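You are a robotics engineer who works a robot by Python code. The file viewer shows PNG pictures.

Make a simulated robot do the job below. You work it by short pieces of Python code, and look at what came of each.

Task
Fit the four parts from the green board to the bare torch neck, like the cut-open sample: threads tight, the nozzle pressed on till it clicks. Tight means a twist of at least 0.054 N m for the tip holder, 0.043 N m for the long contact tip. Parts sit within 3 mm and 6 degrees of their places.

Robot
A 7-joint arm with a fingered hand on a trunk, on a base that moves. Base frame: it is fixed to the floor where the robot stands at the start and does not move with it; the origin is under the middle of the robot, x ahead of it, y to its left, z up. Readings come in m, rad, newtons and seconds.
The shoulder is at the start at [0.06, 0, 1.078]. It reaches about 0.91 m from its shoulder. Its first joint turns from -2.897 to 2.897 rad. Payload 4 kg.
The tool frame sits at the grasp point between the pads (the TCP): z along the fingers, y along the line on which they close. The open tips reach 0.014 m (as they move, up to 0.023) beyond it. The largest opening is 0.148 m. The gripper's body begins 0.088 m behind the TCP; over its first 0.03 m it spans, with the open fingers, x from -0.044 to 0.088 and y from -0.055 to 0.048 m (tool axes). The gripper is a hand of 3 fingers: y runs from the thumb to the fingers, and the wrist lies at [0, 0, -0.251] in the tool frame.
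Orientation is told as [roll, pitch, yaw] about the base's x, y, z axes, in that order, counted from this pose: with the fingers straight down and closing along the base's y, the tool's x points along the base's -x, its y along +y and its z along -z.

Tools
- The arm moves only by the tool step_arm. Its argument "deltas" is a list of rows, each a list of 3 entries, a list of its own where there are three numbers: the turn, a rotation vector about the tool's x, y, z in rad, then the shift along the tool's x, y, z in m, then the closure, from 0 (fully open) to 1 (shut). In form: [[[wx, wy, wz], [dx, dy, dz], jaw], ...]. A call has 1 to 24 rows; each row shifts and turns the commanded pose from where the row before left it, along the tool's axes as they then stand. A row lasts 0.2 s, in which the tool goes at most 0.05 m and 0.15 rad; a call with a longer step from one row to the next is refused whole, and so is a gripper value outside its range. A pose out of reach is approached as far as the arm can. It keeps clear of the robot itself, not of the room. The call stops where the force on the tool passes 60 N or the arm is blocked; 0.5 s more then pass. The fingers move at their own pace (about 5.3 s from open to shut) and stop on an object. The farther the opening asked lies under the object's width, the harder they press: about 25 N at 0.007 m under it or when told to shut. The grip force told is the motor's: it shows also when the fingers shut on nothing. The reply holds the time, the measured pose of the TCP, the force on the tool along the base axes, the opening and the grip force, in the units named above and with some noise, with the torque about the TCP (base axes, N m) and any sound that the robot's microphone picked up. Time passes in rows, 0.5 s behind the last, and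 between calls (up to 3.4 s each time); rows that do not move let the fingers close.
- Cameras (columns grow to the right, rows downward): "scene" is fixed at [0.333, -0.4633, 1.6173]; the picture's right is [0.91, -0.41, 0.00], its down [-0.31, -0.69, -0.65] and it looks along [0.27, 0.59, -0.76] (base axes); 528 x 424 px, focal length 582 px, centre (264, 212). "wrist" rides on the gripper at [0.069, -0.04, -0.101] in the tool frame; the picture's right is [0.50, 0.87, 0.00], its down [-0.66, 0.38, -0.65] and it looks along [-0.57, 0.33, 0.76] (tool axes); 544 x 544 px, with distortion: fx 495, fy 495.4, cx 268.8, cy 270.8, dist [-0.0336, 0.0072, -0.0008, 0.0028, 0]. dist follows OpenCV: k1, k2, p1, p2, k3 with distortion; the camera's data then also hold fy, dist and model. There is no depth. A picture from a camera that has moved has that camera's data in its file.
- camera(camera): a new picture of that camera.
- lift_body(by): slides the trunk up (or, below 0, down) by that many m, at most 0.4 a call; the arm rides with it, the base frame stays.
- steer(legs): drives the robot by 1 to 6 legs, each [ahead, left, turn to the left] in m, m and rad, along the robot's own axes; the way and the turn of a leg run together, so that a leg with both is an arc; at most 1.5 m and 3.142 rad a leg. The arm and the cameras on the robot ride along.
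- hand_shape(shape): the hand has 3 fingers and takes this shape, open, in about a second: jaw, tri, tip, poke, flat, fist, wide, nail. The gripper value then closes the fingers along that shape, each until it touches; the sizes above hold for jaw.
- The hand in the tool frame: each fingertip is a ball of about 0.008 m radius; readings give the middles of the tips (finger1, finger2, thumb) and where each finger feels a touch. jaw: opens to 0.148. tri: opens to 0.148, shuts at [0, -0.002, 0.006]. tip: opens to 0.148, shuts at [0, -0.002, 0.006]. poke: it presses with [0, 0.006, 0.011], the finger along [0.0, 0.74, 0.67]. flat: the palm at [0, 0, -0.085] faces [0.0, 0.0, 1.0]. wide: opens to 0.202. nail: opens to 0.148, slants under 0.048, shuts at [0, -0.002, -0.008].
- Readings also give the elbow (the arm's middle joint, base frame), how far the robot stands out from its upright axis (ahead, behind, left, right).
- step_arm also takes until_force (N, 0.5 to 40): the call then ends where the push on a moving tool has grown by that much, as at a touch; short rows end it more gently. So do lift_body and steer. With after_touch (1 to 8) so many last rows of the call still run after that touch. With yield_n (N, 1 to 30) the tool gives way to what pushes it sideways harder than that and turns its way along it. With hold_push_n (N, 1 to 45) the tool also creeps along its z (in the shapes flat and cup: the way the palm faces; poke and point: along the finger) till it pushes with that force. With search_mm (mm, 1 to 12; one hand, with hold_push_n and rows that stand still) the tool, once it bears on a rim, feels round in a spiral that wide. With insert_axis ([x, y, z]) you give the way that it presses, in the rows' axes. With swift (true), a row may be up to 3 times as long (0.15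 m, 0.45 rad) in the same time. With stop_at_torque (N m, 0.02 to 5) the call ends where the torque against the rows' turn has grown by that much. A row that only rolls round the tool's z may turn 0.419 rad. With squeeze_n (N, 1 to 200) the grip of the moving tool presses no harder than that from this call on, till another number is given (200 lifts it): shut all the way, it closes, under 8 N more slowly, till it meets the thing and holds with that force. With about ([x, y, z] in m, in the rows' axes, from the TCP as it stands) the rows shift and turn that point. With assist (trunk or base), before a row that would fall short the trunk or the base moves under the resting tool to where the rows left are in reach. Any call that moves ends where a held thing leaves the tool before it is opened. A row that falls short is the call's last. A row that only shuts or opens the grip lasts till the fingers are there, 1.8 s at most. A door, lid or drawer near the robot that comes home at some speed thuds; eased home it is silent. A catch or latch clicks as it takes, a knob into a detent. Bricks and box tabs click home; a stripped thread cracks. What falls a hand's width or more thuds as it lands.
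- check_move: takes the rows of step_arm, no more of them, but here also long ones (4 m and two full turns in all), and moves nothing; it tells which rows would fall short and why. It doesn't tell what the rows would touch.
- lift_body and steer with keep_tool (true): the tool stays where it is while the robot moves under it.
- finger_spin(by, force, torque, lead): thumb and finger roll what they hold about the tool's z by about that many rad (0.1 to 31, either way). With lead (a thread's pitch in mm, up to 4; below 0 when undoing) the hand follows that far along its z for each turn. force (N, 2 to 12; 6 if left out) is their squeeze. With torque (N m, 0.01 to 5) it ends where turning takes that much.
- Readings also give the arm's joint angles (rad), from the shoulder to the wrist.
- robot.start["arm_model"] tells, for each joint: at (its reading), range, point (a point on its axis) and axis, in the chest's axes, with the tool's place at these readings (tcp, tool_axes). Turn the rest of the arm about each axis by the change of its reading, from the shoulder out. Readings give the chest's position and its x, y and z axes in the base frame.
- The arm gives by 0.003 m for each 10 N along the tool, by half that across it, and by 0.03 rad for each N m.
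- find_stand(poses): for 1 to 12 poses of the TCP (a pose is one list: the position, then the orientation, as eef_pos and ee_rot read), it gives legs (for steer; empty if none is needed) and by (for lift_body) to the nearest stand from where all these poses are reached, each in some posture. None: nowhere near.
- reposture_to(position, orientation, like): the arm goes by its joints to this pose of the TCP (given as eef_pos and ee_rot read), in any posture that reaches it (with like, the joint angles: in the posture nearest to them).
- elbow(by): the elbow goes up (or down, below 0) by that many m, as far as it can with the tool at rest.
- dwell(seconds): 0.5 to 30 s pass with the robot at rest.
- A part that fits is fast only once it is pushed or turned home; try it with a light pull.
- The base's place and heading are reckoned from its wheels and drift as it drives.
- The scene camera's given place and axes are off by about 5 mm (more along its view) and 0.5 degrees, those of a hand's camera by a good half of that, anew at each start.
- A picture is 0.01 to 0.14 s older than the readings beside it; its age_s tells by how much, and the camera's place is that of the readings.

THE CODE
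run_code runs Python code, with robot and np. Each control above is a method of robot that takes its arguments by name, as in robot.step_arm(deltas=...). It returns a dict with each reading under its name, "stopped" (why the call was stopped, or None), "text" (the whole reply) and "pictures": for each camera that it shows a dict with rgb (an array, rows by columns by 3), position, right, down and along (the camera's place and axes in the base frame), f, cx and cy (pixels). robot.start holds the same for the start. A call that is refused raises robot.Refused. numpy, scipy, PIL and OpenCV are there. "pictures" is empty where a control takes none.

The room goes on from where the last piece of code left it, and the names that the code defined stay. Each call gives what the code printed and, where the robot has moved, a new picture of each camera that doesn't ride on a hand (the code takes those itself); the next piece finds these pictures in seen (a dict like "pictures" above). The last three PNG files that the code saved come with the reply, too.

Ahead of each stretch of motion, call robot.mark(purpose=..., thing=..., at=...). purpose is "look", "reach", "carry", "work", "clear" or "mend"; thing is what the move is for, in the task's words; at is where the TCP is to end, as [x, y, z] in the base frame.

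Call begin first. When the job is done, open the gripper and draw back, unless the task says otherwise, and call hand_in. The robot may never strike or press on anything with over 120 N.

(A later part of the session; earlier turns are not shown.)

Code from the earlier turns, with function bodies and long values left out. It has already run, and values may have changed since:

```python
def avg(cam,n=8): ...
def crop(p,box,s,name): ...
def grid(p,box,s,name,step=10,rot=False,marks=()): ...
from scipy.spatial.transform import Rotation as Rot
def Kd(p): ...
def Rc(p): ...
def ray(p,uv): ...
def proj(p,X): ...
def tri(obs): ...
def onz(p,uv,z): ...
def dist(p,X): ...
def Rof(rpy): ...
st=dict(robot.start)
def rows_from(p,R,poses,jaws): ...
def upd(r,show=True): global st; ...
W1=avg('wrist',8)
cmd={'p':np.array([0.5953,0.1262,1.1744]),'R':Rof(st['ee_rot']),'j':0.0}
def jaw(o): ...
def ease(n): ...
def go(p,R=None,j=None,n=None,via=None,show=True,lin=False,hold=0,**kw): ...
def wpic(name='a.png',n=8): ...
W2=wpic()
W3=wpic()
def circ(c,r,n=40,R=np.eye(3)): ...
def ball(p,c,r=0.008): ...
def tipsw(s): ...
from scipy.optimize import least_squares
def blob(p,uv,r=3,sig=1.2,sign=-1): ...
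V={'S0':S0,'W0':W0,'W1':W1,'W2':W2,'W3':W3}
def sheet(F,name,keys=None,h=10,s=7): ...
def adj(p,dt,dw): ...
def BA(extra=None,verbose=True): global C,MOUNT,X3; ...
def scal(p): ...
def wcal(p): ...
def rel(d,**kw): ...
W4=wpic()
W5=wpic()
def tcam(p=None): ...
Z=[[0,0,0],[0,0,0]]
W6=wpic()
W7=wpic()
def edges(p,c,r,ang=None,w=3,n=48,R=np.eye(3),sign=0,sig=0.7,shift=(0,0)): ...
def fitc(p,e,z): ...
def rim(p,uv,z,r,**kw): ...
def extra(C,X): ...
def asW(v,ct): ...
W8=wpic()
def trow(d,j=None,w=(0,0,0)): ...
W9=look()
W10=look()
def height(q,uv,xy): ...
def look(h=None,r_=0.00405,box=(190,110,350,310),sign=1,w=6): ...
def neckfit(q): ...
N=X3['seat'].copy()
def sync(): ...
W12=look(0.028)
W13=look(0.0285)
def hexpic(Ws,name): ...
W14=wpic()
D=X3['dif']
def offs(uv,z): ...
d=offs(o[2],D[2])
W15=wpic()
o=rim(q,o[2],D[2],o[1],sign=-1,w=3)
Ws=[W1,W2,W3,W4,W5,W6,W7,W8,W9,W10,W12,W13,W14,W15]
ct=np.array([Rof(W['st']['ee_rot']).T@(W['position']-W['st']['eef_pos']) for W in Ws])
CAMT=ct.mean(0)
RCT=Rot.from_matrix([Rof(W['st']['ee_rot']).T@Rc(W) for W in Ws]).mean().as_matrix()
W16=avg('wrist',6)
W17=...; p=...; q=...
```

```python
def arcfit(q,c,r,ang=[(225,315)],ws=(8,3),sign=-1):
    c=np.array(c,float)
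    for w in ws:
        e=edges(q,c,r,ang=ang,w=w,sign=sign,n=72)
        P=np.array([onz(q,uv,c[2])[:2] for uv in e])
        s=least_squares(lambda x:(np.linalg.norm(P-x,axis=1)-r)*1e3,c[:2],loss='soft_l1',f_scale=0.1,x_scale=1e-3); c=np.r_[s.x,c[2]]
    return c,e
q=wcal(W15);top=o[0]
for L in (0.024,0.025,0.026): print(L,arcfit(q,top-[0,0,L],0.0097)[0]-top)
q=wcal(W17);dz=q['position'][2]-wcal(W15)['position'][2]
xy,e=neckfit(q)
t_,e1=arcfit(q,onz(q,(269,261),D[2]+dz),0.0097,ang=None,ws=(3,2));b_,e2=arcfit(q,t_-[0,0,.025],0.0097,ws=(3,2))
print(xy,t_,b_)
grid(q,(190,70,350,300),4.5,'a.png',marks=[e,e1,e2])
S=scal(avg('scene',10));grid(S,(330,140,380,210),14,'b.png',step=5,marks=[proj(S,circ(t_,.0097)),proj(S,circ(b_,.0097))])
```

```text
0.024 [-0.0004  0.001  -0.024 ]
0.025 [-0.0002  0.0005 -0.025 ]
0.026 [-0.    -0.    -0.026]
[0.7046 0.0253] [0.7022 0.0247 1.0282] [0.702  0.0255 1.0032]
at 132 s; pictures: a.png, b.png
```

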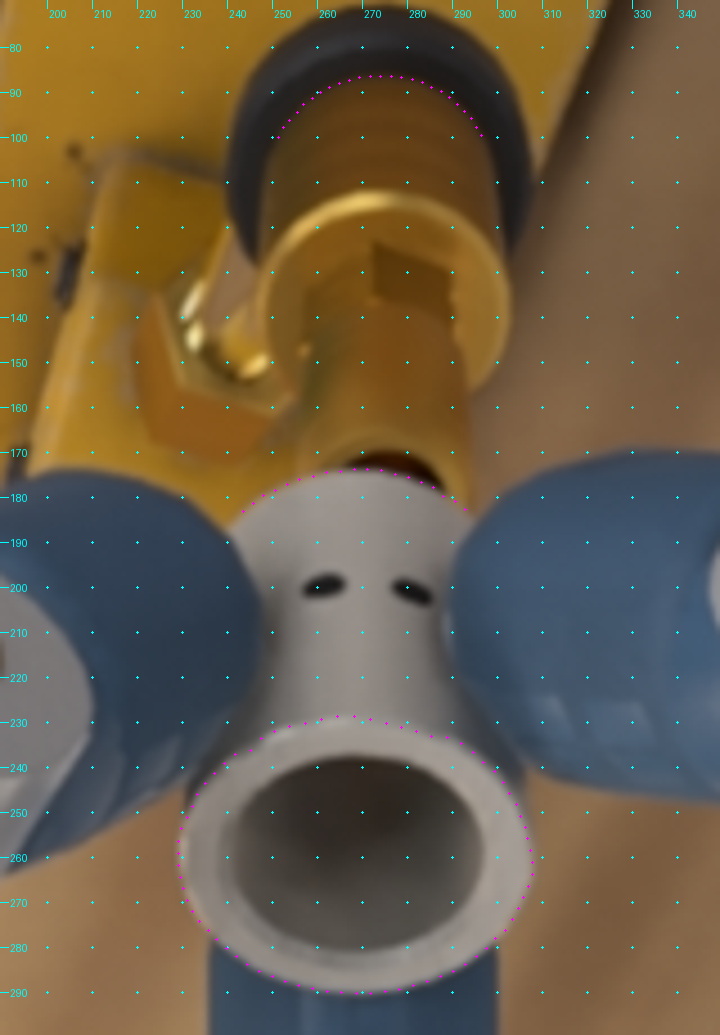

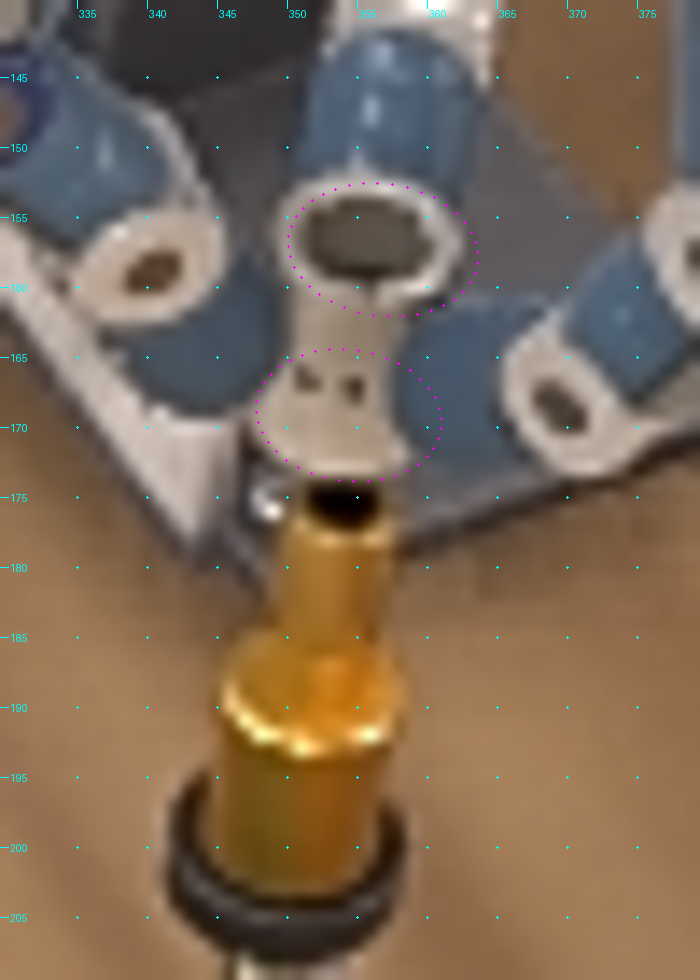

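```python
rel([0.0025,0.0002,-0.010],n=3,hold=1,show=False);print(st['eef_pos'])
W18=wpic();q=wcal(W18);dz=q['position'][2]-wcal(W15)['position'][2]
xy,e=neckfit(q)
t_,e1=arcfit(q,onz(q,(269,261),D[2]+dz),0.0097,ang=None,ws=(3,2));b_,e2=arcfit(q,t_-[0,0,.026],0.0097,ws=(3,2))
print(xy,t_,b_)
grid(q,(190,70,350,300),4.5,'a.png',marks=[e,e1,e2])
```

```text
[0.7053, 0.0266, 1.014]
cam-tcp [-0.0273  0.0752  0.101 ] cam-cmd [-0.0282  0.0758  0.101 ]
[0.7036 0.0255] [0.7054 0.0257 1.0171] [0.7054 0.0258 0.9911]
at 133 s; pictures: scene, a.png
```

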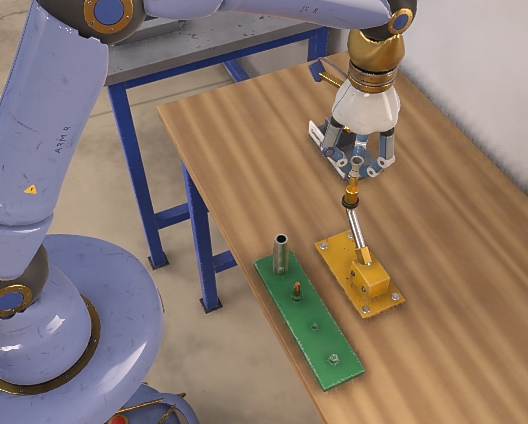

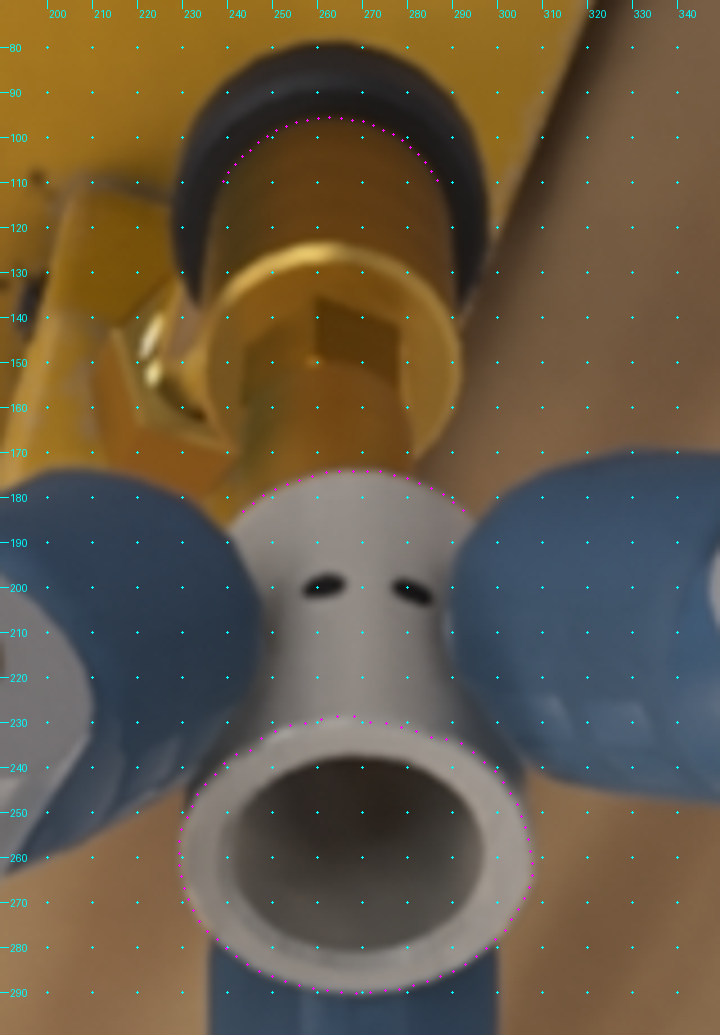

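```python
rows=[trow([-.0016,-.0003,-0.0003]),trow([0,0,-0.0005]),trow([0,0,-0.001])]+[trow([0,0,-0.0015])]*3+[trow([0,0,-0.003])]*5+[trow([0,0,-0.0015])]*9
r=upd(robot.step_arm(deltas=rows,until_force=3))
W19=look()
```

```text
time_s: 137.8
eef_pos: [0.7036, 0.026, 0.9816]
ee_rot: [0.0, 0.003, -1.755]
contact_force: [0.2, -1.1, 1.7]
wrist_torque: [-0.04, 0.0, -0.03]
opening: 0.0176
grasp_force: 6.9
shape: tip
fingertips: [[0.0131, 0.0072, 0.0058], [-0.0127, 0.0078, 0.0052], [0.0003, -0.0153, 0.0042]]
touch: [[0.0078, 0.0048, 0.0057], [-0.0076, 0.0052, 0.0056], [0.0003, -0.0076, 0.0047]]
joint angles: [-0.136, 0.494, -0.112, 1.587, 0.061, 1.065, 0.192]
elbow: [0.4066, 0.0217, 1.3565]
joints allow a turn about the tool's z of: [3.491, -4.014]
trunk travel left (down, up): [-0.513, 0.077]
robot x, y, heading: [0.151, -0.0047, 0.002]
stands out: [0.601, 0.288, 0.309, 0.262]
chest position: [0.1529, -0.0023, 1.0773]
chest axes: [[1.0, 0.0007, 0.0], [-0.0007, 1.0, 0.0], [0.0, 0.0, 1.0]]
stopped in row 20: the force on the tool changed by as much as was asked; the commanded pose now lies on the row's line, as far along as the tool got
cam-tcp [-0.0274  0.076   0.1004] cam-cmd [-0.03   0.076  0.068]
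neck [0.704  0.0265]
at 138 s; pictures: scene, a.png
```

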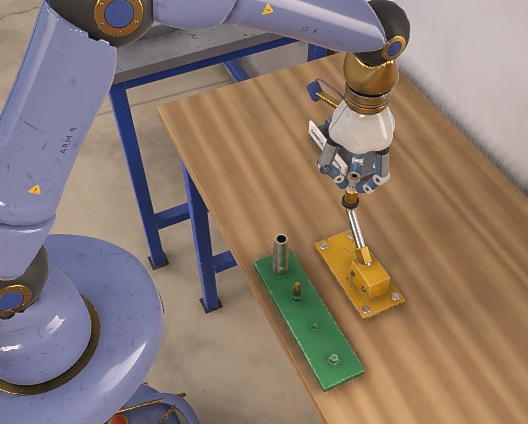

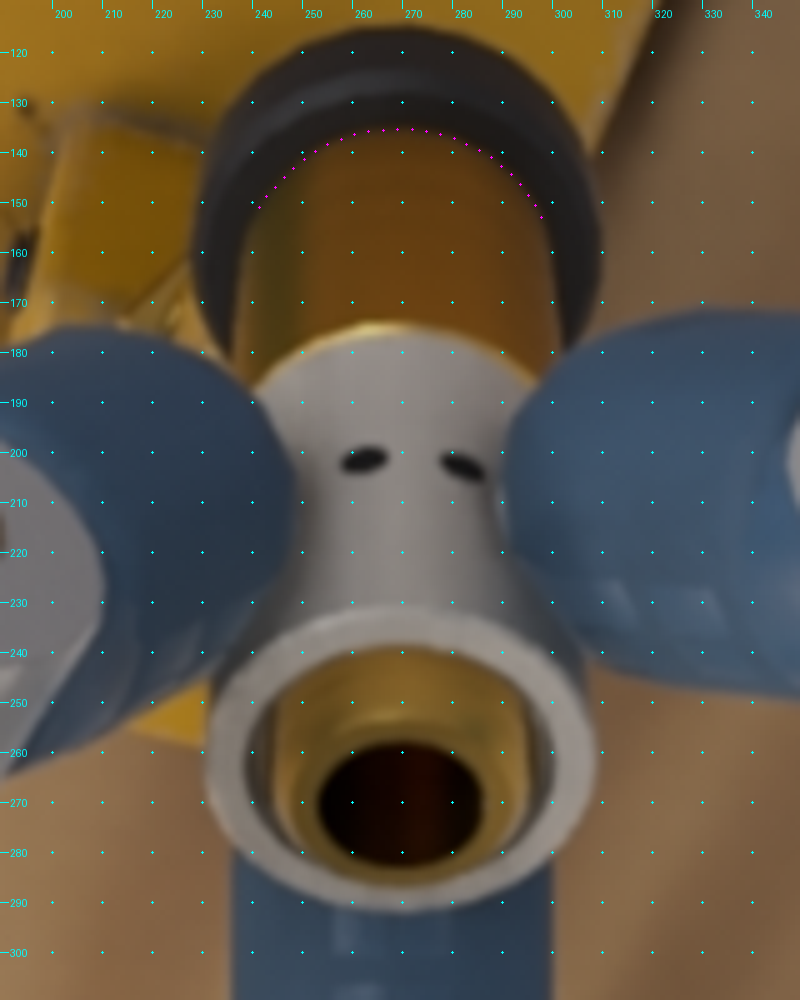

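```python
T=X3['tip']
def tipview(q,T,name):
    u,v=proj(q,T-[0,0,.02])[0].astype(int)
    a=T-q['position'];a[2]=0;a/=np.linalg.norm(a);b=np.cross(a,[0,0,1])
    grid(q,(u-30,v-45,u+30,v+45),10,name,marks=[proj(q,[T-[0,0,z]+s*b*0.0047 for z in np.arange(0,.041,.005) for s in(-1,1)])])
tipview(C['W11'],T,'a.png');tipview(wcal(W17),T,'b.png');tipview(C['W1'],X3['stip'],'c.png')
```

```text
at 138 s; pictures: a.png, b.png, c.png
```

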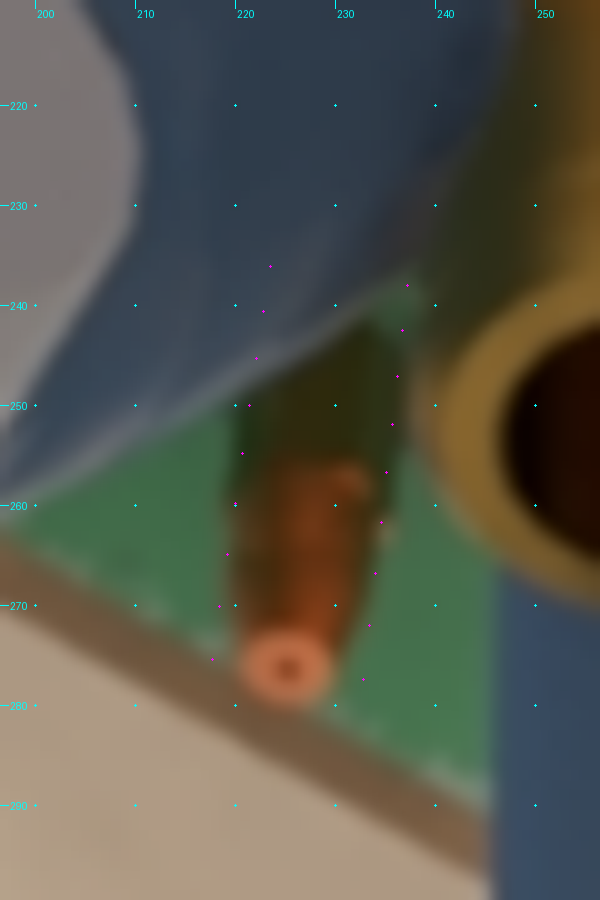

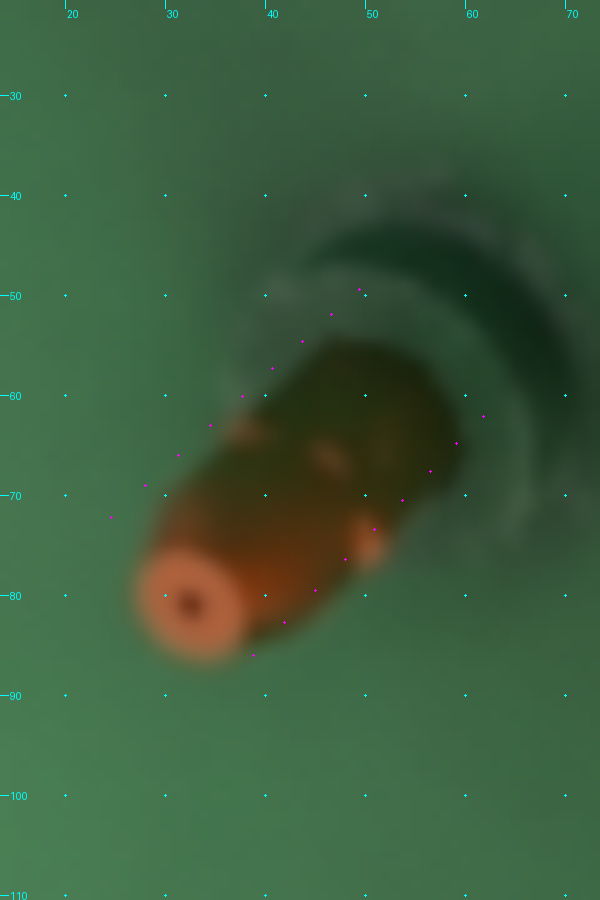

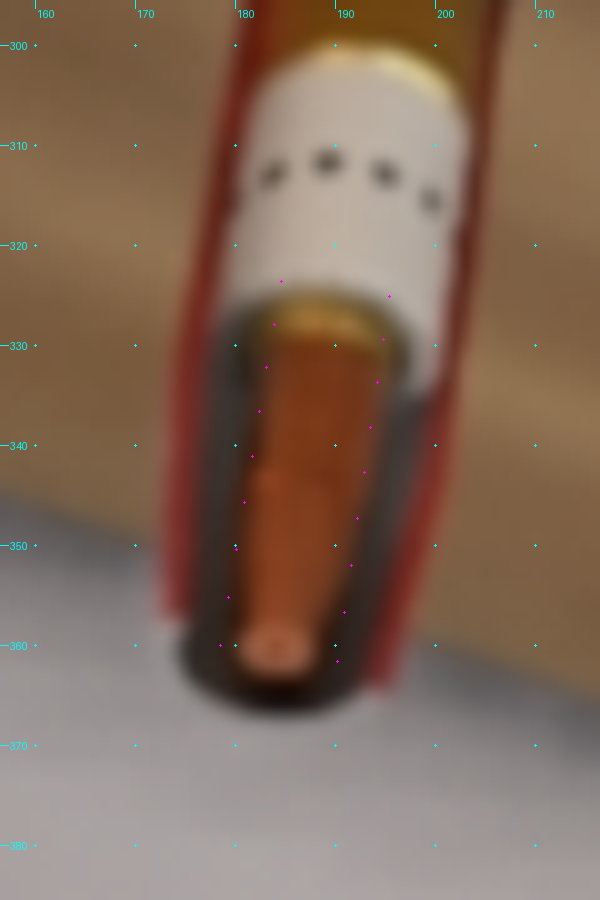

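```python
sync(); cmd['R']=Rof([0,0,-1.75])
robot.mark(purpose='clear',thing='gas diffuser',at=[0.704,0.026,1.02])
cmd['j']=jaw(0.034)
upd(robot.step_arm(deltas=[Z+[cmd['j']]]),False); print(st['fingertips'],st.get('touch'),st['opening'])
assert not st.get('touch')
robot.mark(purpose='reach',thing='contact tip',at=[0.5863,-0.033,0.842])
p=cmd['p']
go([0.5863,-0.033,0.878],R=Rof([0,0,0]),n=19,via=[p+[0,0,0.06],p+[0,0,0.08],[0.5863,-0.033,1.05],[0.5863,-0.033,0.95]],hold=2)
W20=wpic();q=wcal(W20)
uv=blob(W20,proj(q,T)[0],7,2.0);print(uv,onz(q,uv,T[2]),offs(uv,T[2]))
grid(q,(210,110,330,250),7,'b.png',marks=[uv])
```

```text
[[0.0227, 0.0118, 0.0062], [-0.0207, 0.0118, 0.0055], [0.0, -0.0253, 0.0055]] None 0.0338
time_s: 143.5
eef_pos: [0.5866, -0.0315, 0.8773]
ee_rot: [-0.002, -0.004, -0.008]
contact_force: [0.0, -0.6, -0.4]
mean force: [0.14, -0.04, 0.27]
wrist_torque: [0.01, 0.01, 0.0]
opening: 0.0342
grasp_force: 0.1
shape: tip
fingertips: [[0.0227, 0.0118, 0.0062], [-0.0218, 0.0123, 0.0058], [0.0, -0.0253, 0.0055]]
joint angles: [0.195, 0.396, 0.129, 2.154, -0.091, 0.595, -1.564]
elbow: [0.3729, -0.0284, 1.3759]
joints allow a turn about the tool's z of: [5.585, -2.269]
trunk travel left (down, up): [-0.513, 0.077]
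robot x, y, heading: [0.151, -0.0047, 0.002]
stands out: [0.495, 0.288, 0.309, 0.262]
chest position: [0.1529, -0.0023, 1.0773]
chest axes: [[1.0, 0.0007, 0.0], [-0.0007, 1.0, -0.0001], [0.0, 0.0001, 1.0]]
cam-tcp [-0.0699 -0.0387  0.1007] cam-cmd [-0.0696 -0.0372  0.1   ]
(np.float64(260.8), np.float64(194.7)) [ 0.5865 -0.0328  0.853 ] [ 0.0004 -0.0021 -0.0243]
at 144 s; pictures: scene, a.png, b.png
```

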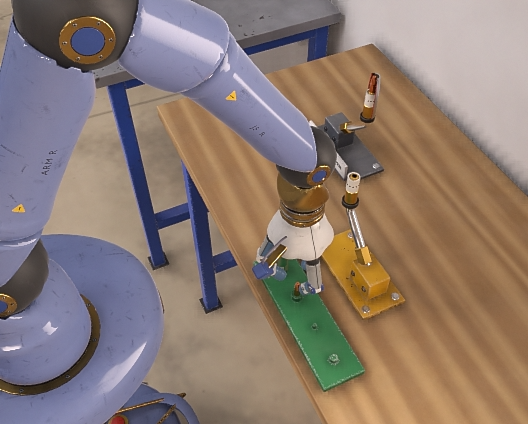

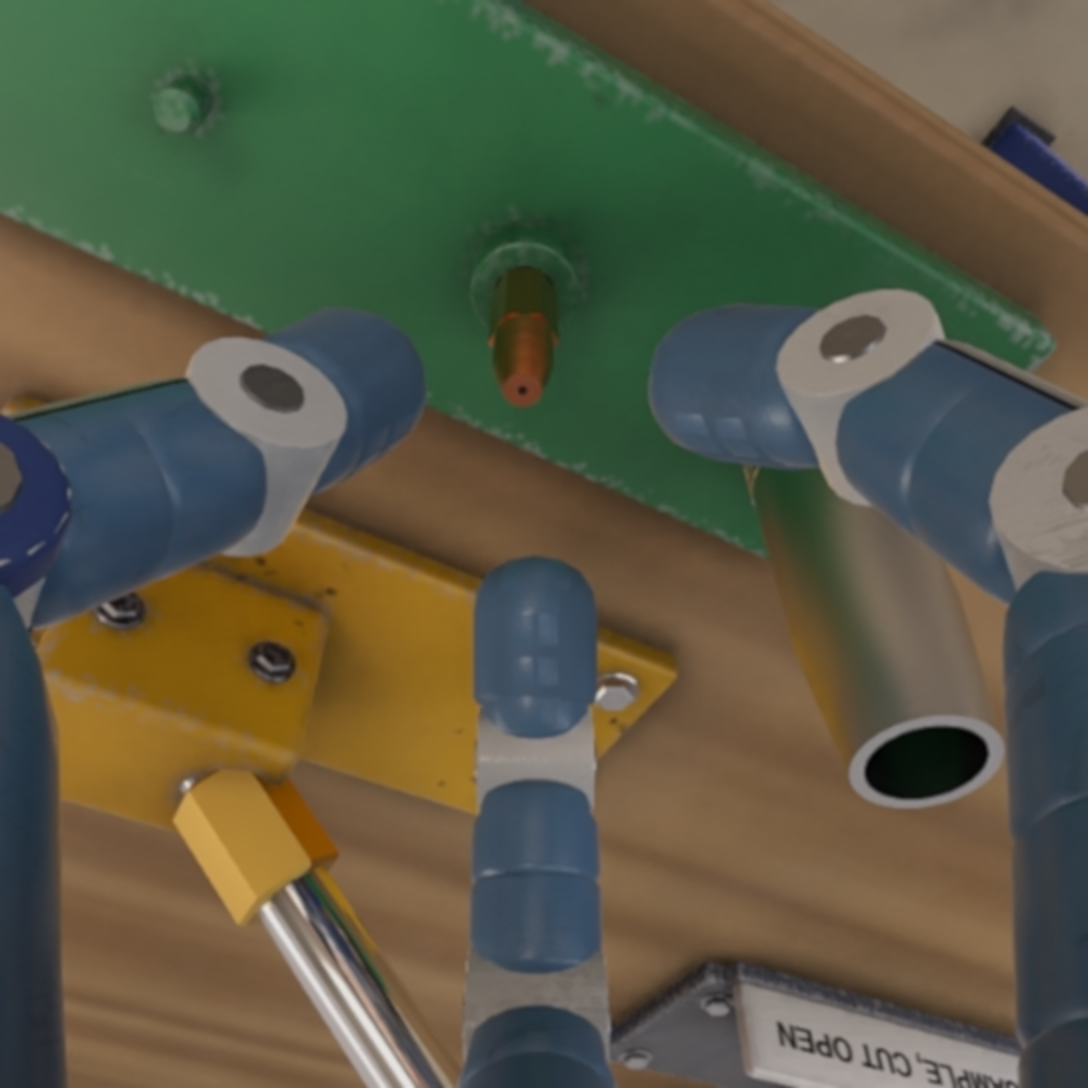

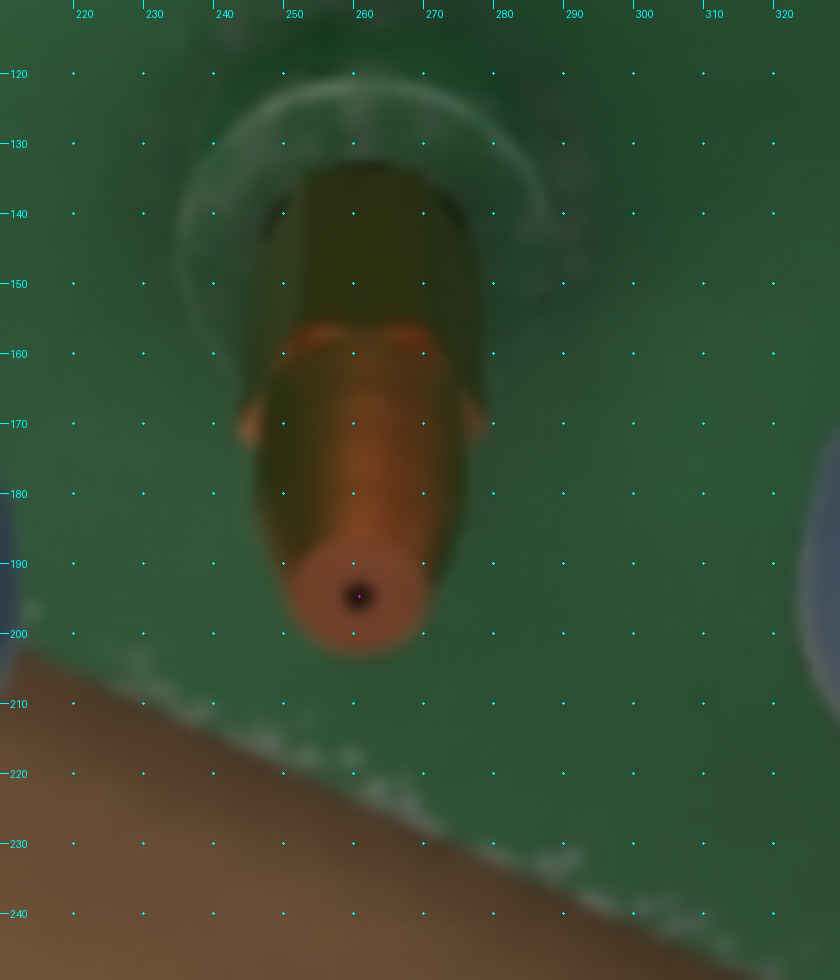

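```python
d=np.array([0.0002,-0.0016,0.8405-st['eef_pos'][2]])
rel(d,n=6,via=[cmd['p']+[d[0],d[1],-0.01]],j=jaw(0.024),hold=1,squeeze_n=7)
W21=wpic();q=wcal(W21)
uv=blob(W21,proj(q,T)[0],8,2.4);print(uv,onz(q,uv,T[2]),offs(uv,T[2]))
grid(q,(170,130,370,330),5,'a.png',marks=[uv])
```

```text
time_s: 145.1
eef_pos: [0.5862, -0.0339, 0.8415]
ee_rot: [-0.002, -0.002, -0.008]
contact_force: [-1.0, 0.0, 1.0]
wrist_torque: [0.02, 0.0, 0.01]
opening: 0.024
grasp_force: 0.0
shape: tip
fingertips: [[0.0158, 0.0089, 0.0049], [-0.0153, 0.0091, 0.0054], [0.0001, -0.0189, 0.0045]]
joint angles: [0.187, 0.487, 0.113, 2.162, -0.113, 0.496, -1.548]
elbow: [0.3978, -0.0322, 1.3557]
joints allow a turn about the tool's z of: [5.585, -2.269]
trunk travel left (down, up): [-0.513, 0.077]
robot x, y, heading: [0.151, -0.0047, 0.002]
stands out: [0.492, 0.288, 0.309, 0.262]
chest position: [0.1529, -0.0023, 1.0773]
chest axes: [[1.0, 0.0007, -0.0001], [-0.0007, 1.0, -0.0001], [0.0001, 0.0001, 1.0]]
cam-tcp [-0.0696 -0.0387  0.1001] cam-cmd [-0.0699 -0.038   0.1004]
(np.float64(268.5), np.float64(280.4)) [ 0.5857 -0.0332  0.853 ] [0.0003 0.0004 0.0115]
at 145 s; pictures: scene, a.png
```

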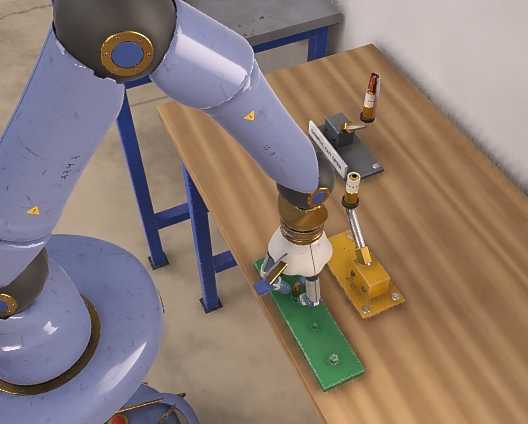

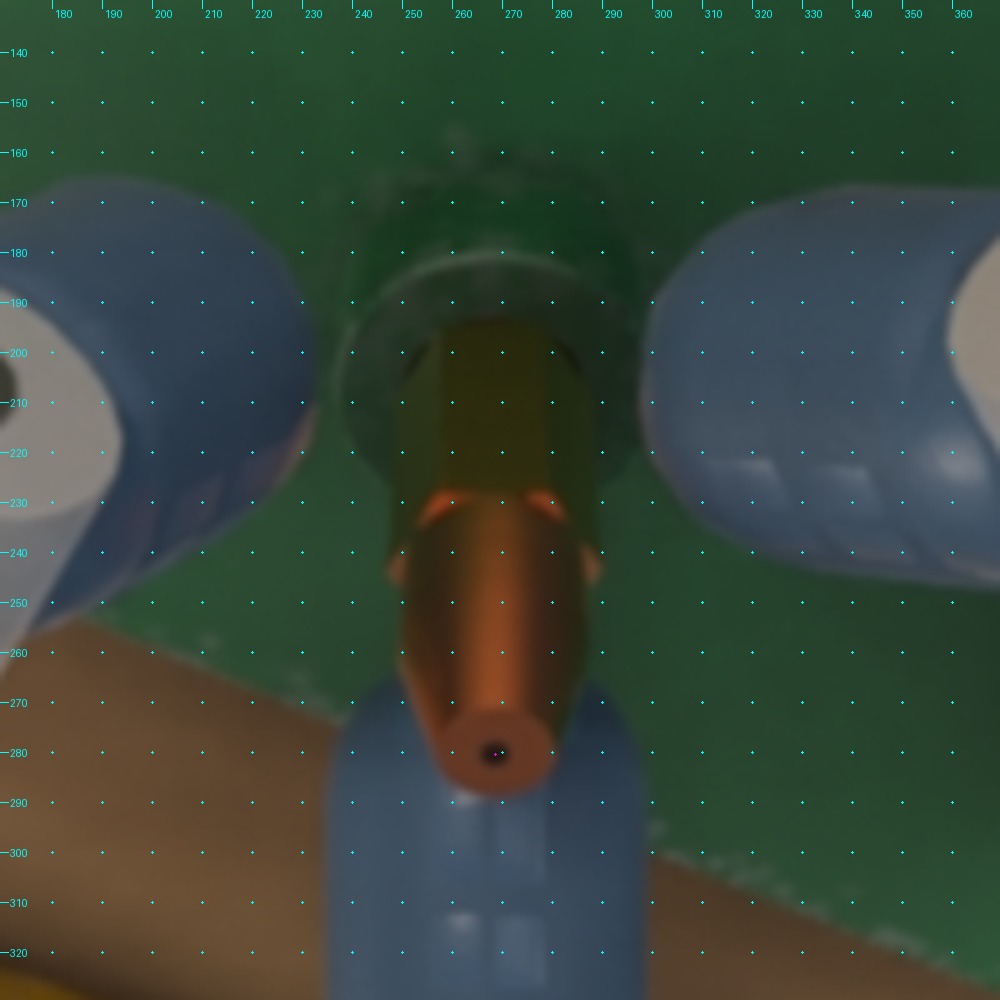

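```python
upd(robot.step_arm(deltas=[Z+[1.0]]*2,squeeze_n=7)); cmd['j']=1.0
W22=wpic();q=wcal(W22)
uv=blob(W22,proj(q,T)[0],10,2.4);print(uv,onz(q,uv,T[2]),offs(uv,T[2]))
grid(q,(170,130,370,330),5,'a.png',marks=[uv])
```

```text
time_s: 146.7
eef_pos: [0.5861, -0.0338, 0.8414]
ee_rot: [-0.002, -0.002, -0.008]
contact_force: [0.8, 0.3, 0.4]
mean force: [0.01, 0.01, 0.28]
wrist_torque: [-0.01, 0.04, -0.02]
opening: 0.0087
grasp_force: 6.6
shape: tip
fingertips: [[0.0107, 0.005, 0.0059], [-0.0089, 0.0046, 0.0064], [0.0005, -0.0115, 0.0046]]
touch: [[0.0044, 0.0019, 0.0049], [-0.0041, 0.0024, 0.0052], [0.0, -0.005, 0.0048]]
joint angles: [0.187, 0.487, 0.113, 2.162, -0.113, 0.494, -1.548]
elbow: [0.3978, -0.0322, 1.3557]
joints allow a turn about the tool's z of: [5.585, -2.269]
trunk travel left (down, up): [-0.513, 0.077]
robot x, y, heading: [0.151, -0.0047, 0.002]
stands out: [0.486, 0.288, 0.309, 0.262]
chest position: [0.153, -0.0023, 1.0773]
chest axes: [[1.0, 0.0007, -0.0001], [-0.0007, 1.0, 0.0], [0.0001, 0.0, 1.0]]
cam-tcp [-0.0696 -0.0387  0.1001] cam-cmd [-0.07   -0.0379  0.1003]
(np.float64(267.2), np.float64(281.5)) [ 0.586  -0.0332  0.853 ] [0.0007 0.0002 0.0116]
at 147 s; pictures: scene, a.png
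```

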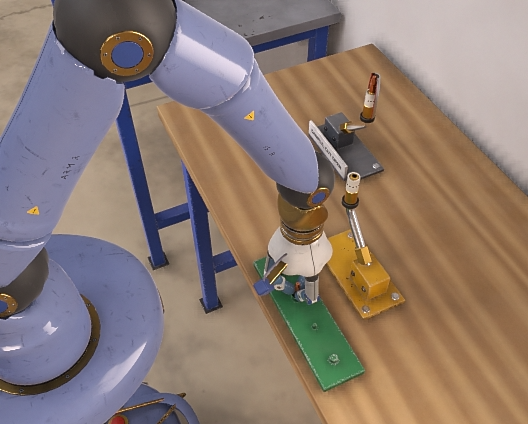

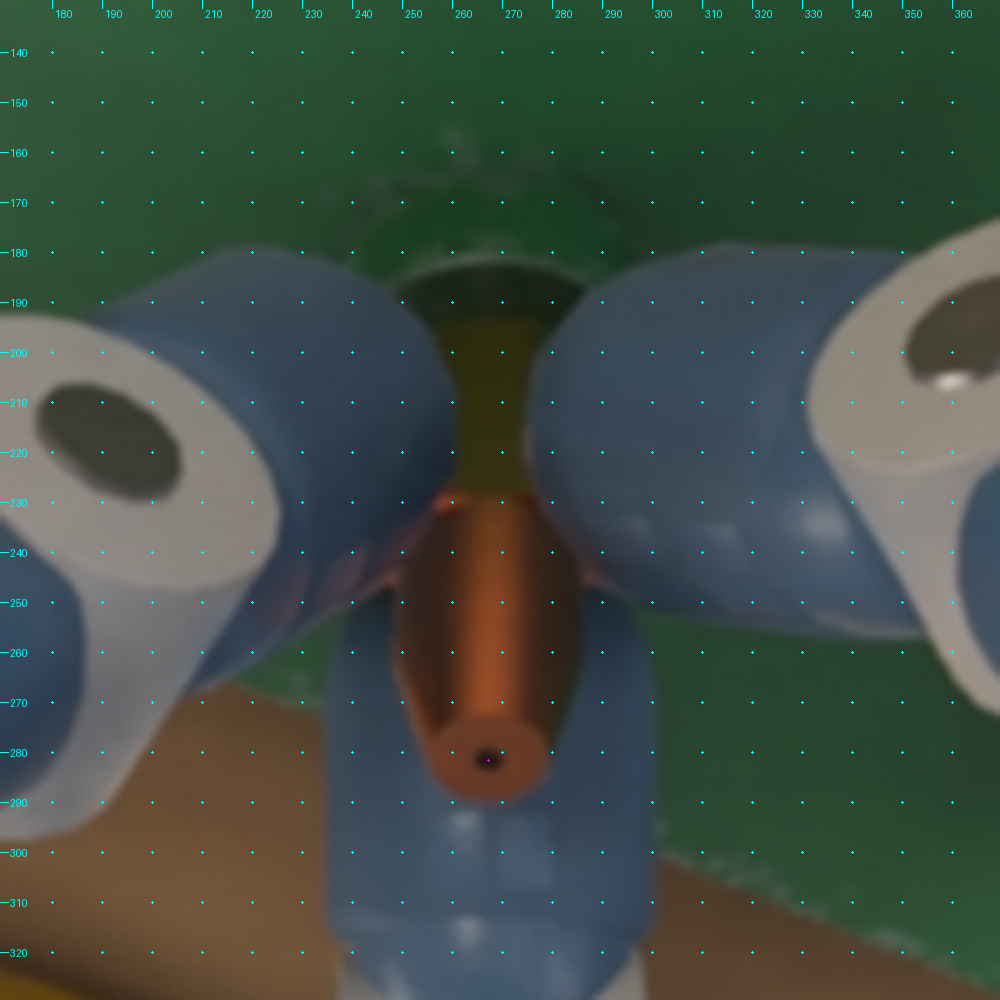

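```python
robot.mark(purpose='carry',thing='contact tip',at=[0.7033,0.0255,1.012])
p=cmd['p']
go([0.7033,0.0253,1.032],n=16,via=[p+[0,0,0.03],p+[0,0,0.11],p+[0,0,0.22],[0.69,0.02,1.08]],hold=2)
W23=wpic();q=wcal(W23);dz=q['position'][2]-wcal(W22)['position'][2]
xy,e=neckfit(q)
uv=blob(W23,(267.2,281.5),10,2.4);print(xy,uv,onz(q,uv,T[2]+dz))
grid(q,(190,70,350,300),4.5,'b.png',marks=[e,uv])
S=scal(avg('scene',10));tt=onz(q,uv,T[2]+dz);grid(S,(330,130,380,200),14,'c.png',step=5,marks=[proj(S,[tt-[0,0,z] for z in np.arange(0,.041,.005)])])
```

```text
time_s: 150.6
eef_pos: [0.7029, 0.0239, 1.032]
ee_rot: [-0.002, -0.004, -0.008]
contact_force: [0.3, 0.0, -0.1]
mean force: [-0.06, -0.08, -0.54]
wrist_torque: [0.01, -0.04, 0.03]
opening: 0.0079
grasp_force: 5.2
shape: tip
fingertips: [[0.0094, 0.0055, 0.0061], [-0.0093, 0.0049, 0.0052], [0.0004, -0.01, 0.0059]]
touch: [[0.0044, 0.0018, 0.0058], [-0.0041, 0.0034, 0.0062], [-0.0006, -0.0057, 0.0058]]
joint angles: [0.094, 0.445, 0.202, 1.506, -0.094, 1.197, -1.44]
elbow: [0.3905, -0.0073, 1.3676]
joints allow a turn about the tool's z of: [5.236, -2.269]
trunk travel left (down, up): [-0.513, 0.077]
robot x, y, heading: [0.151, -0.0047, 0.002]
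stands out: [0.603, 0.288, 0.309, 0.262]
chest position: [0.153, -0.0023, 1.0773]
chest axes: [[1.0, 0.0007, -0.0001], [-0.0007, 1.0, -0.0001], [0.0001, 0.0001, 1.0]]
cam-tcp [-0.0692 -0.0368  0.1002] cam-cmd [-0.0696 -0.0382  0.1002]
[0.7037 0.0271] (np.float64(267.9), np.float64(277.6)) [0.7018 0.0259 1.0437]
at 151 s; pictures: scene, a.png, b.png, c.png
```

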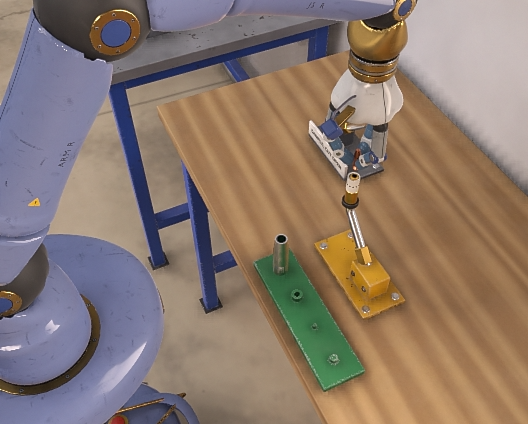

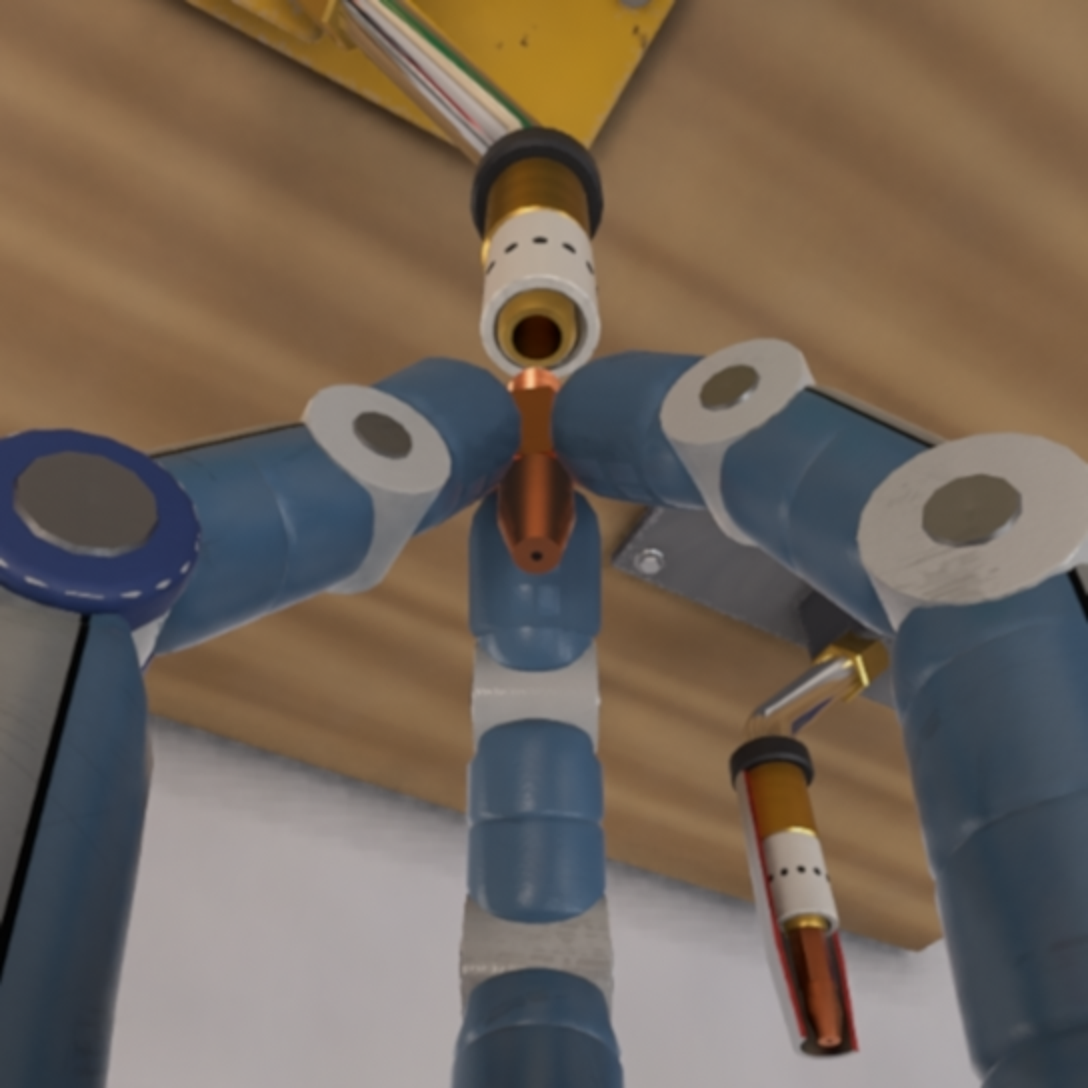

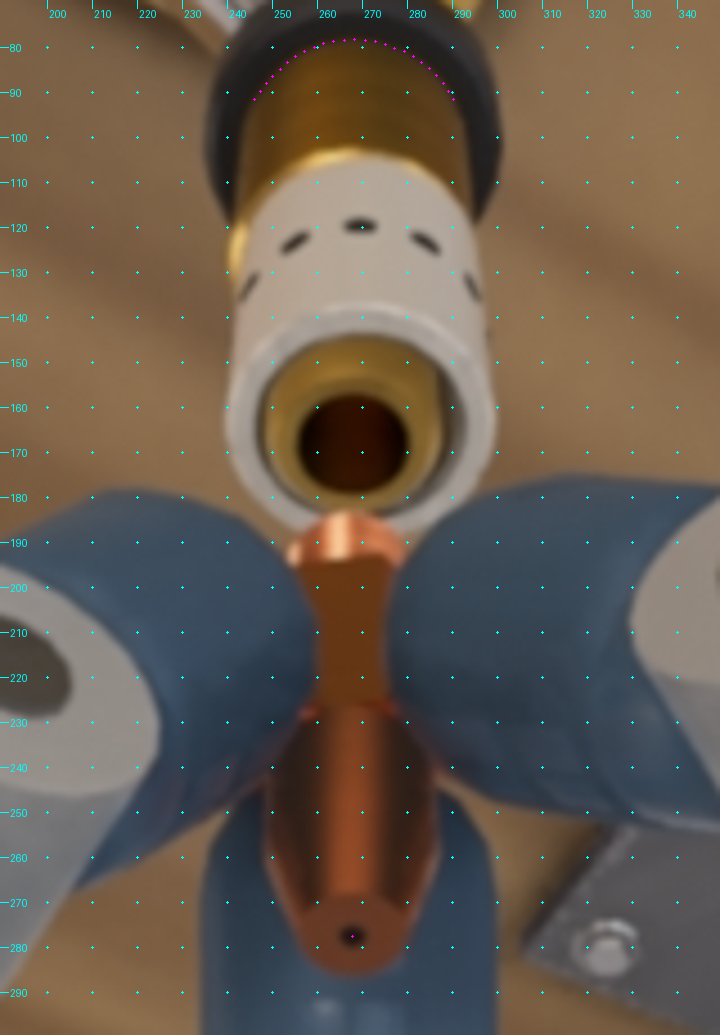

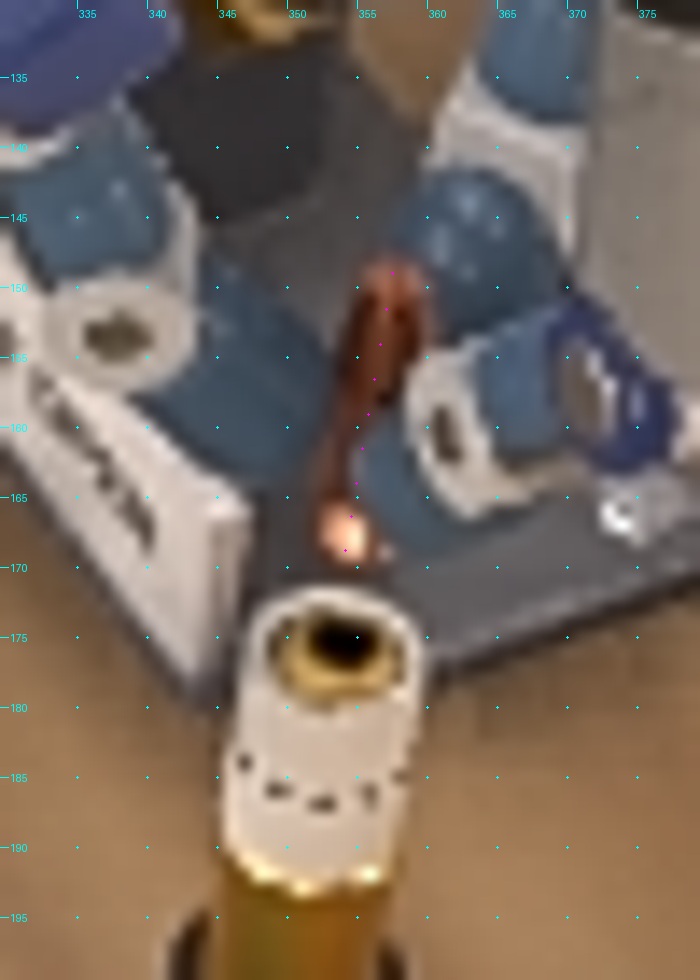

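```python
o=rim(q,(268,168),N[2]+0.0285,0.00405,sign=1);print(o[:4])
rel([0.0006,0.0006,-0.012],n=4,hold=1,show=False);print(st['eef_pos'])
W24=wpic();q=wcal(W24);dz=q['position'][2]-wcal(W22)['position'][2]
xy,e=neckfit(q)
uv=blob(W24,(267.2,279),8,2.4);tt=onz(q,uv,T[2]+dz);print(xy,uv,tt)
b_,e2=arcfit(q,tt-[0,0,.037],0.0039,ws=(5,2),sign=0,ang=[(215,325)]);print(b_)
grid(q,(190,70,350,300),4.5,'a.png',marks=[e,uv,e2])
```

```text
(array([0.7038, 0.027 , 0.9884]), np.float64(0.004001278990407482), array([267.9543, 168.4949]), np.float64(0.014893748719900513))
[0.7032, 0.0259, 1.0196]
cam-tcp [-0.0703 -0.0383  0.0988] cam-cmd [-0.071  -0.0383  0.0984]
[0.7031 0.0271] (np.float64(266.7), np.float64(280.1)) [0.7018 0.0266 1.0299]
[0.7016 0.0271 0.9929]
at 152 s; pictures: scene, a.png
```

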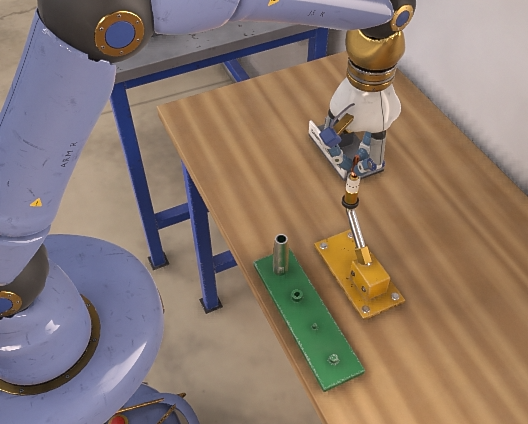

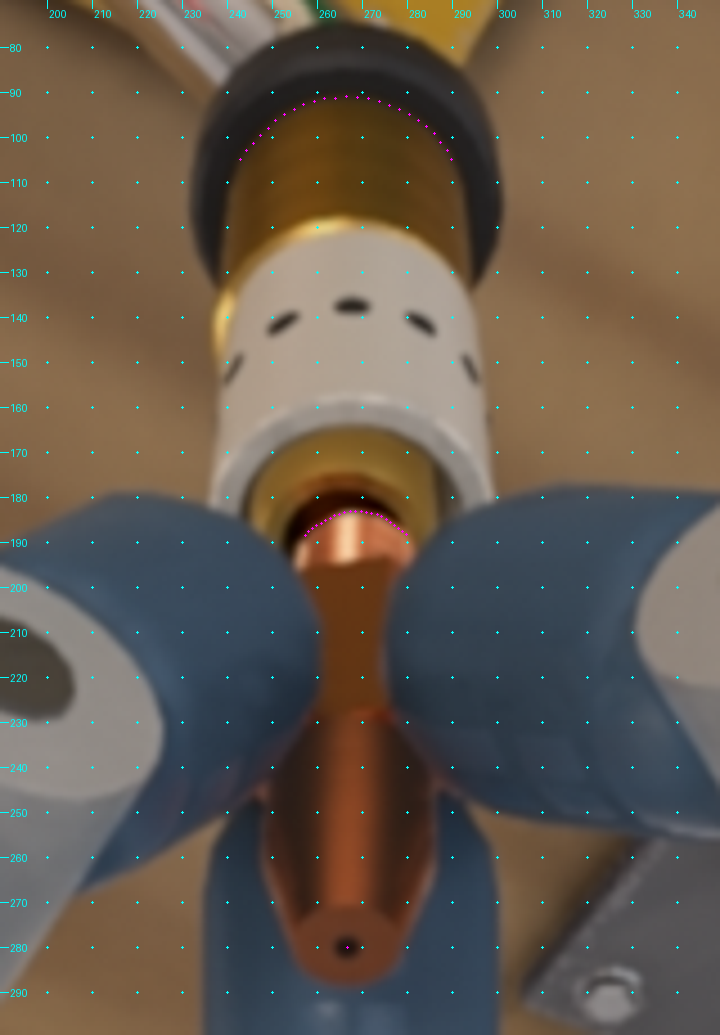

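```python
G={k:{v:tuple(proj(wcal(W),X3[k])[0]) for v,W in(('W23',W23),('W24',W24))} for k in('B','C','sb1','stip')}
V.update(W23=W23,W24=W24)
for k in 'BC':
    for v in G[k]: G[k][v]=blob(V[v],G[k][v],5,1.5)
G['stip']['W23']=(414,520.5)
print(G);sheet(G,'a.png',h=12,s=10)
```

```text
{'B': {'W23': (np.float64(261.5), np.float64(21.0)), 'W24': (np.float64(260.1), np.float64(27.0))}, 'C': {'W23': (np.float64(249.4), np.float64(22.3)), 'W24': (np.float64(247.8), np.float64(28.4))}, 'sb1': {'W23': (np.float64(322.9686373402049), np.float64(282.0846151501572)), 'W24': (np.float64(323.2181245214392), np.float64(293.22918986058636))}, 'stip': {'W23': (414, 520.5), 'W24': (np.float64(415.0112899881293), np.float64(547.5920191589665))}}
at 152 s; pictures: a.png
```

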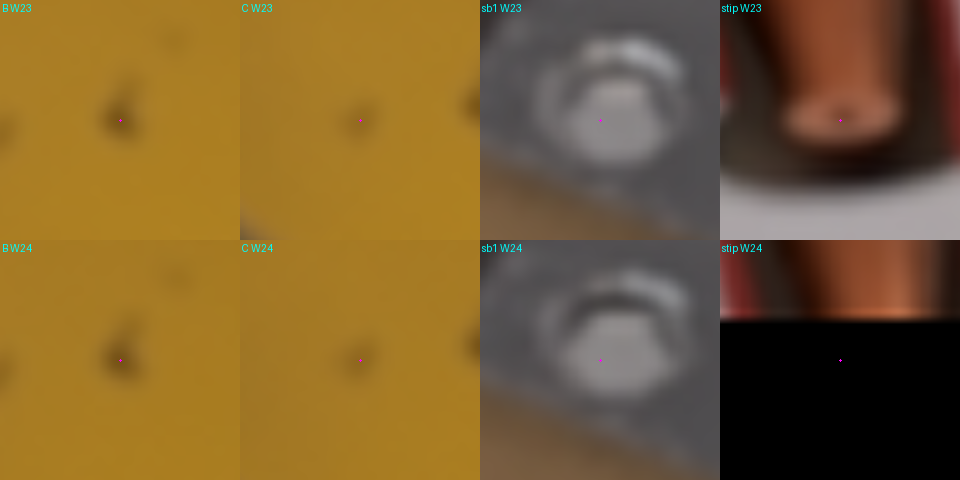

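```python
def pnp(W,obs):
    q0=wcal(W)
    pe=np.array(W['st']['eef_pos'])+Rof(W['st']['ee_rot'])@tcam()['position']
    q0['position']=(q0['position']+pe)/2
    xy,e=neckfit(q0); foot=N-[0,0,.0238]; obs=obs+[(foot,proj(q0,np.r_[xy,foot[2]])[0],0.3)]
    def res(x):
        q=adj(q0,x[:3],x[3:]);return np.r_[x[:3]/0.0008,x[3:]/0.0015,np.concatenate([(proj(q,X)[0]-uv)/s for X,uv,s in obs])]
    s=least_squares(res,np.zeros(6),x_scale=1e-3); print('pnp cost',round(s.cost,2)); return adj(q0,s.x[:3],s.x[3:])
q=pnp(W24,[(X3['B'],G['B']['W24'],.3),(X3['C'],G['C']['W24'],.3),(X3['sb1'],np.array(G['sb1']['W24'])+[1.5,0],.6)])
print(q['position'],wcal(W24)['position'])
tcp=q['position']-Rof(st['ee_rot'])@tcam()['position'];print('tcp',tcp)
tt=onz(q,uv,tcp[2]+0.0119);print(tt,N)
for L in (.037,.038,.039): print(arcfit(q,tt-[0,0,L],0.0039,ws=(5,2),sign=0,ang=[(215,325)])[0])
```

```text
pnp cost 1.18
[ 0.6355 -0.0126  1.1163] [ 0.635  -0.0113  1.1159]
tcp [0.7028 0.0257 1.018 ]
[0.7027 0.0255 1.0299] [0.7037 0.0258 0.9599]
[0.7024 0.0259 0.9929]
[0.7029 0.0262 0.9919]
[0.7034 0.0265 0.9909]
at 152 s; pictures: none, as the robot has not moved
```

```python
r=upd(robot.step_arm(deltas=[trow([.0007,0,-0.0003]),trow([0,0,-0.0005])]+[trow([0,0,-0.001])]*11,until_force=2.5))
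def tiplook():
    W=wpic();q=wcal(W);q['position']=(q['position']+np.array(st['eef_pos'])+Rof(st['ee_rot'])@tcam()['position'])/2
    xy,e=neckfit(q); g=W['rgb'].astype(float)
    uv=blob(W,(268,280),11,2.2);print('neck',xy,uv,'height',height(q,uv,xy),'neck-tcp',offs(proj(q,np.r_[xy,st['eef_pos'][2]-.006])[0],st['eef_pos'][2]-.006))
    grid(q,(190,80,350,310),4.5,'a.png',marks=[e,uv]);return W
W25=tiplook()
```

```text
time_s: 154.8
eef_pos: [0.704, 0.026, 1.0094]
ee_rot: [-0.002, -0.002, -0.008]
contact_force: [0.3, -0.3, -0.6]
wrist_torque: [0.0, 0.0, -0.01]
opening: 0.009
grasp_force: 7.3
shape: tip
fingertips: [[0.0099, 0.0061, 0.0054], [-0.0093, 0.0049, 0.0052], [-0.0002, -0.0116, 0.005]]
touch: [[0.0048, 0.002, 0.0048], [-0.0037, 0.0032, 0.0057], [-0.0004, -0.0063, 0.0054]]
joint angles: [0.091, 0.469, 0.201, 1.538, -0.101, 1.141, -1.433]
elbow: [0.3967, -0.0109, 1.3625]
joints allow a turn about the tool's z of: [5.236, -2.269]
trunk travel left (down, up): [-0.513, 0.077]
robot x, y, heading: [0.151, -0.0047, 0.002]
stands out: [0.604, 0.288, 0.309, 0.262]
chest position: [0.1531, -0.0023, 1.0773]
chest axes: [[1.0, 0.0007, -0.0002], [-0.0007, 1.0, 0.0], [0.0002, 0.0, 1.0]]
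stopped in row 13: the force on the tool changed by as much as was asked; the commanded pose now lies on the row's line, as far along as the tool got
cam-tcp [-0.0687 -0.0387  0.1002] cam-cmd [-0.0686 -0.0386  0.0896]
neck [0.7031 0.0259] (np.float64(267.3), np.float64(280.0)) height (np.float64(0.06209699528876722), array([ 0.0001, -0.0001])) neck-tcp [-0.0007 -0.0003 -0.006 ]
at 155 s; pictures: scene, a.png
```

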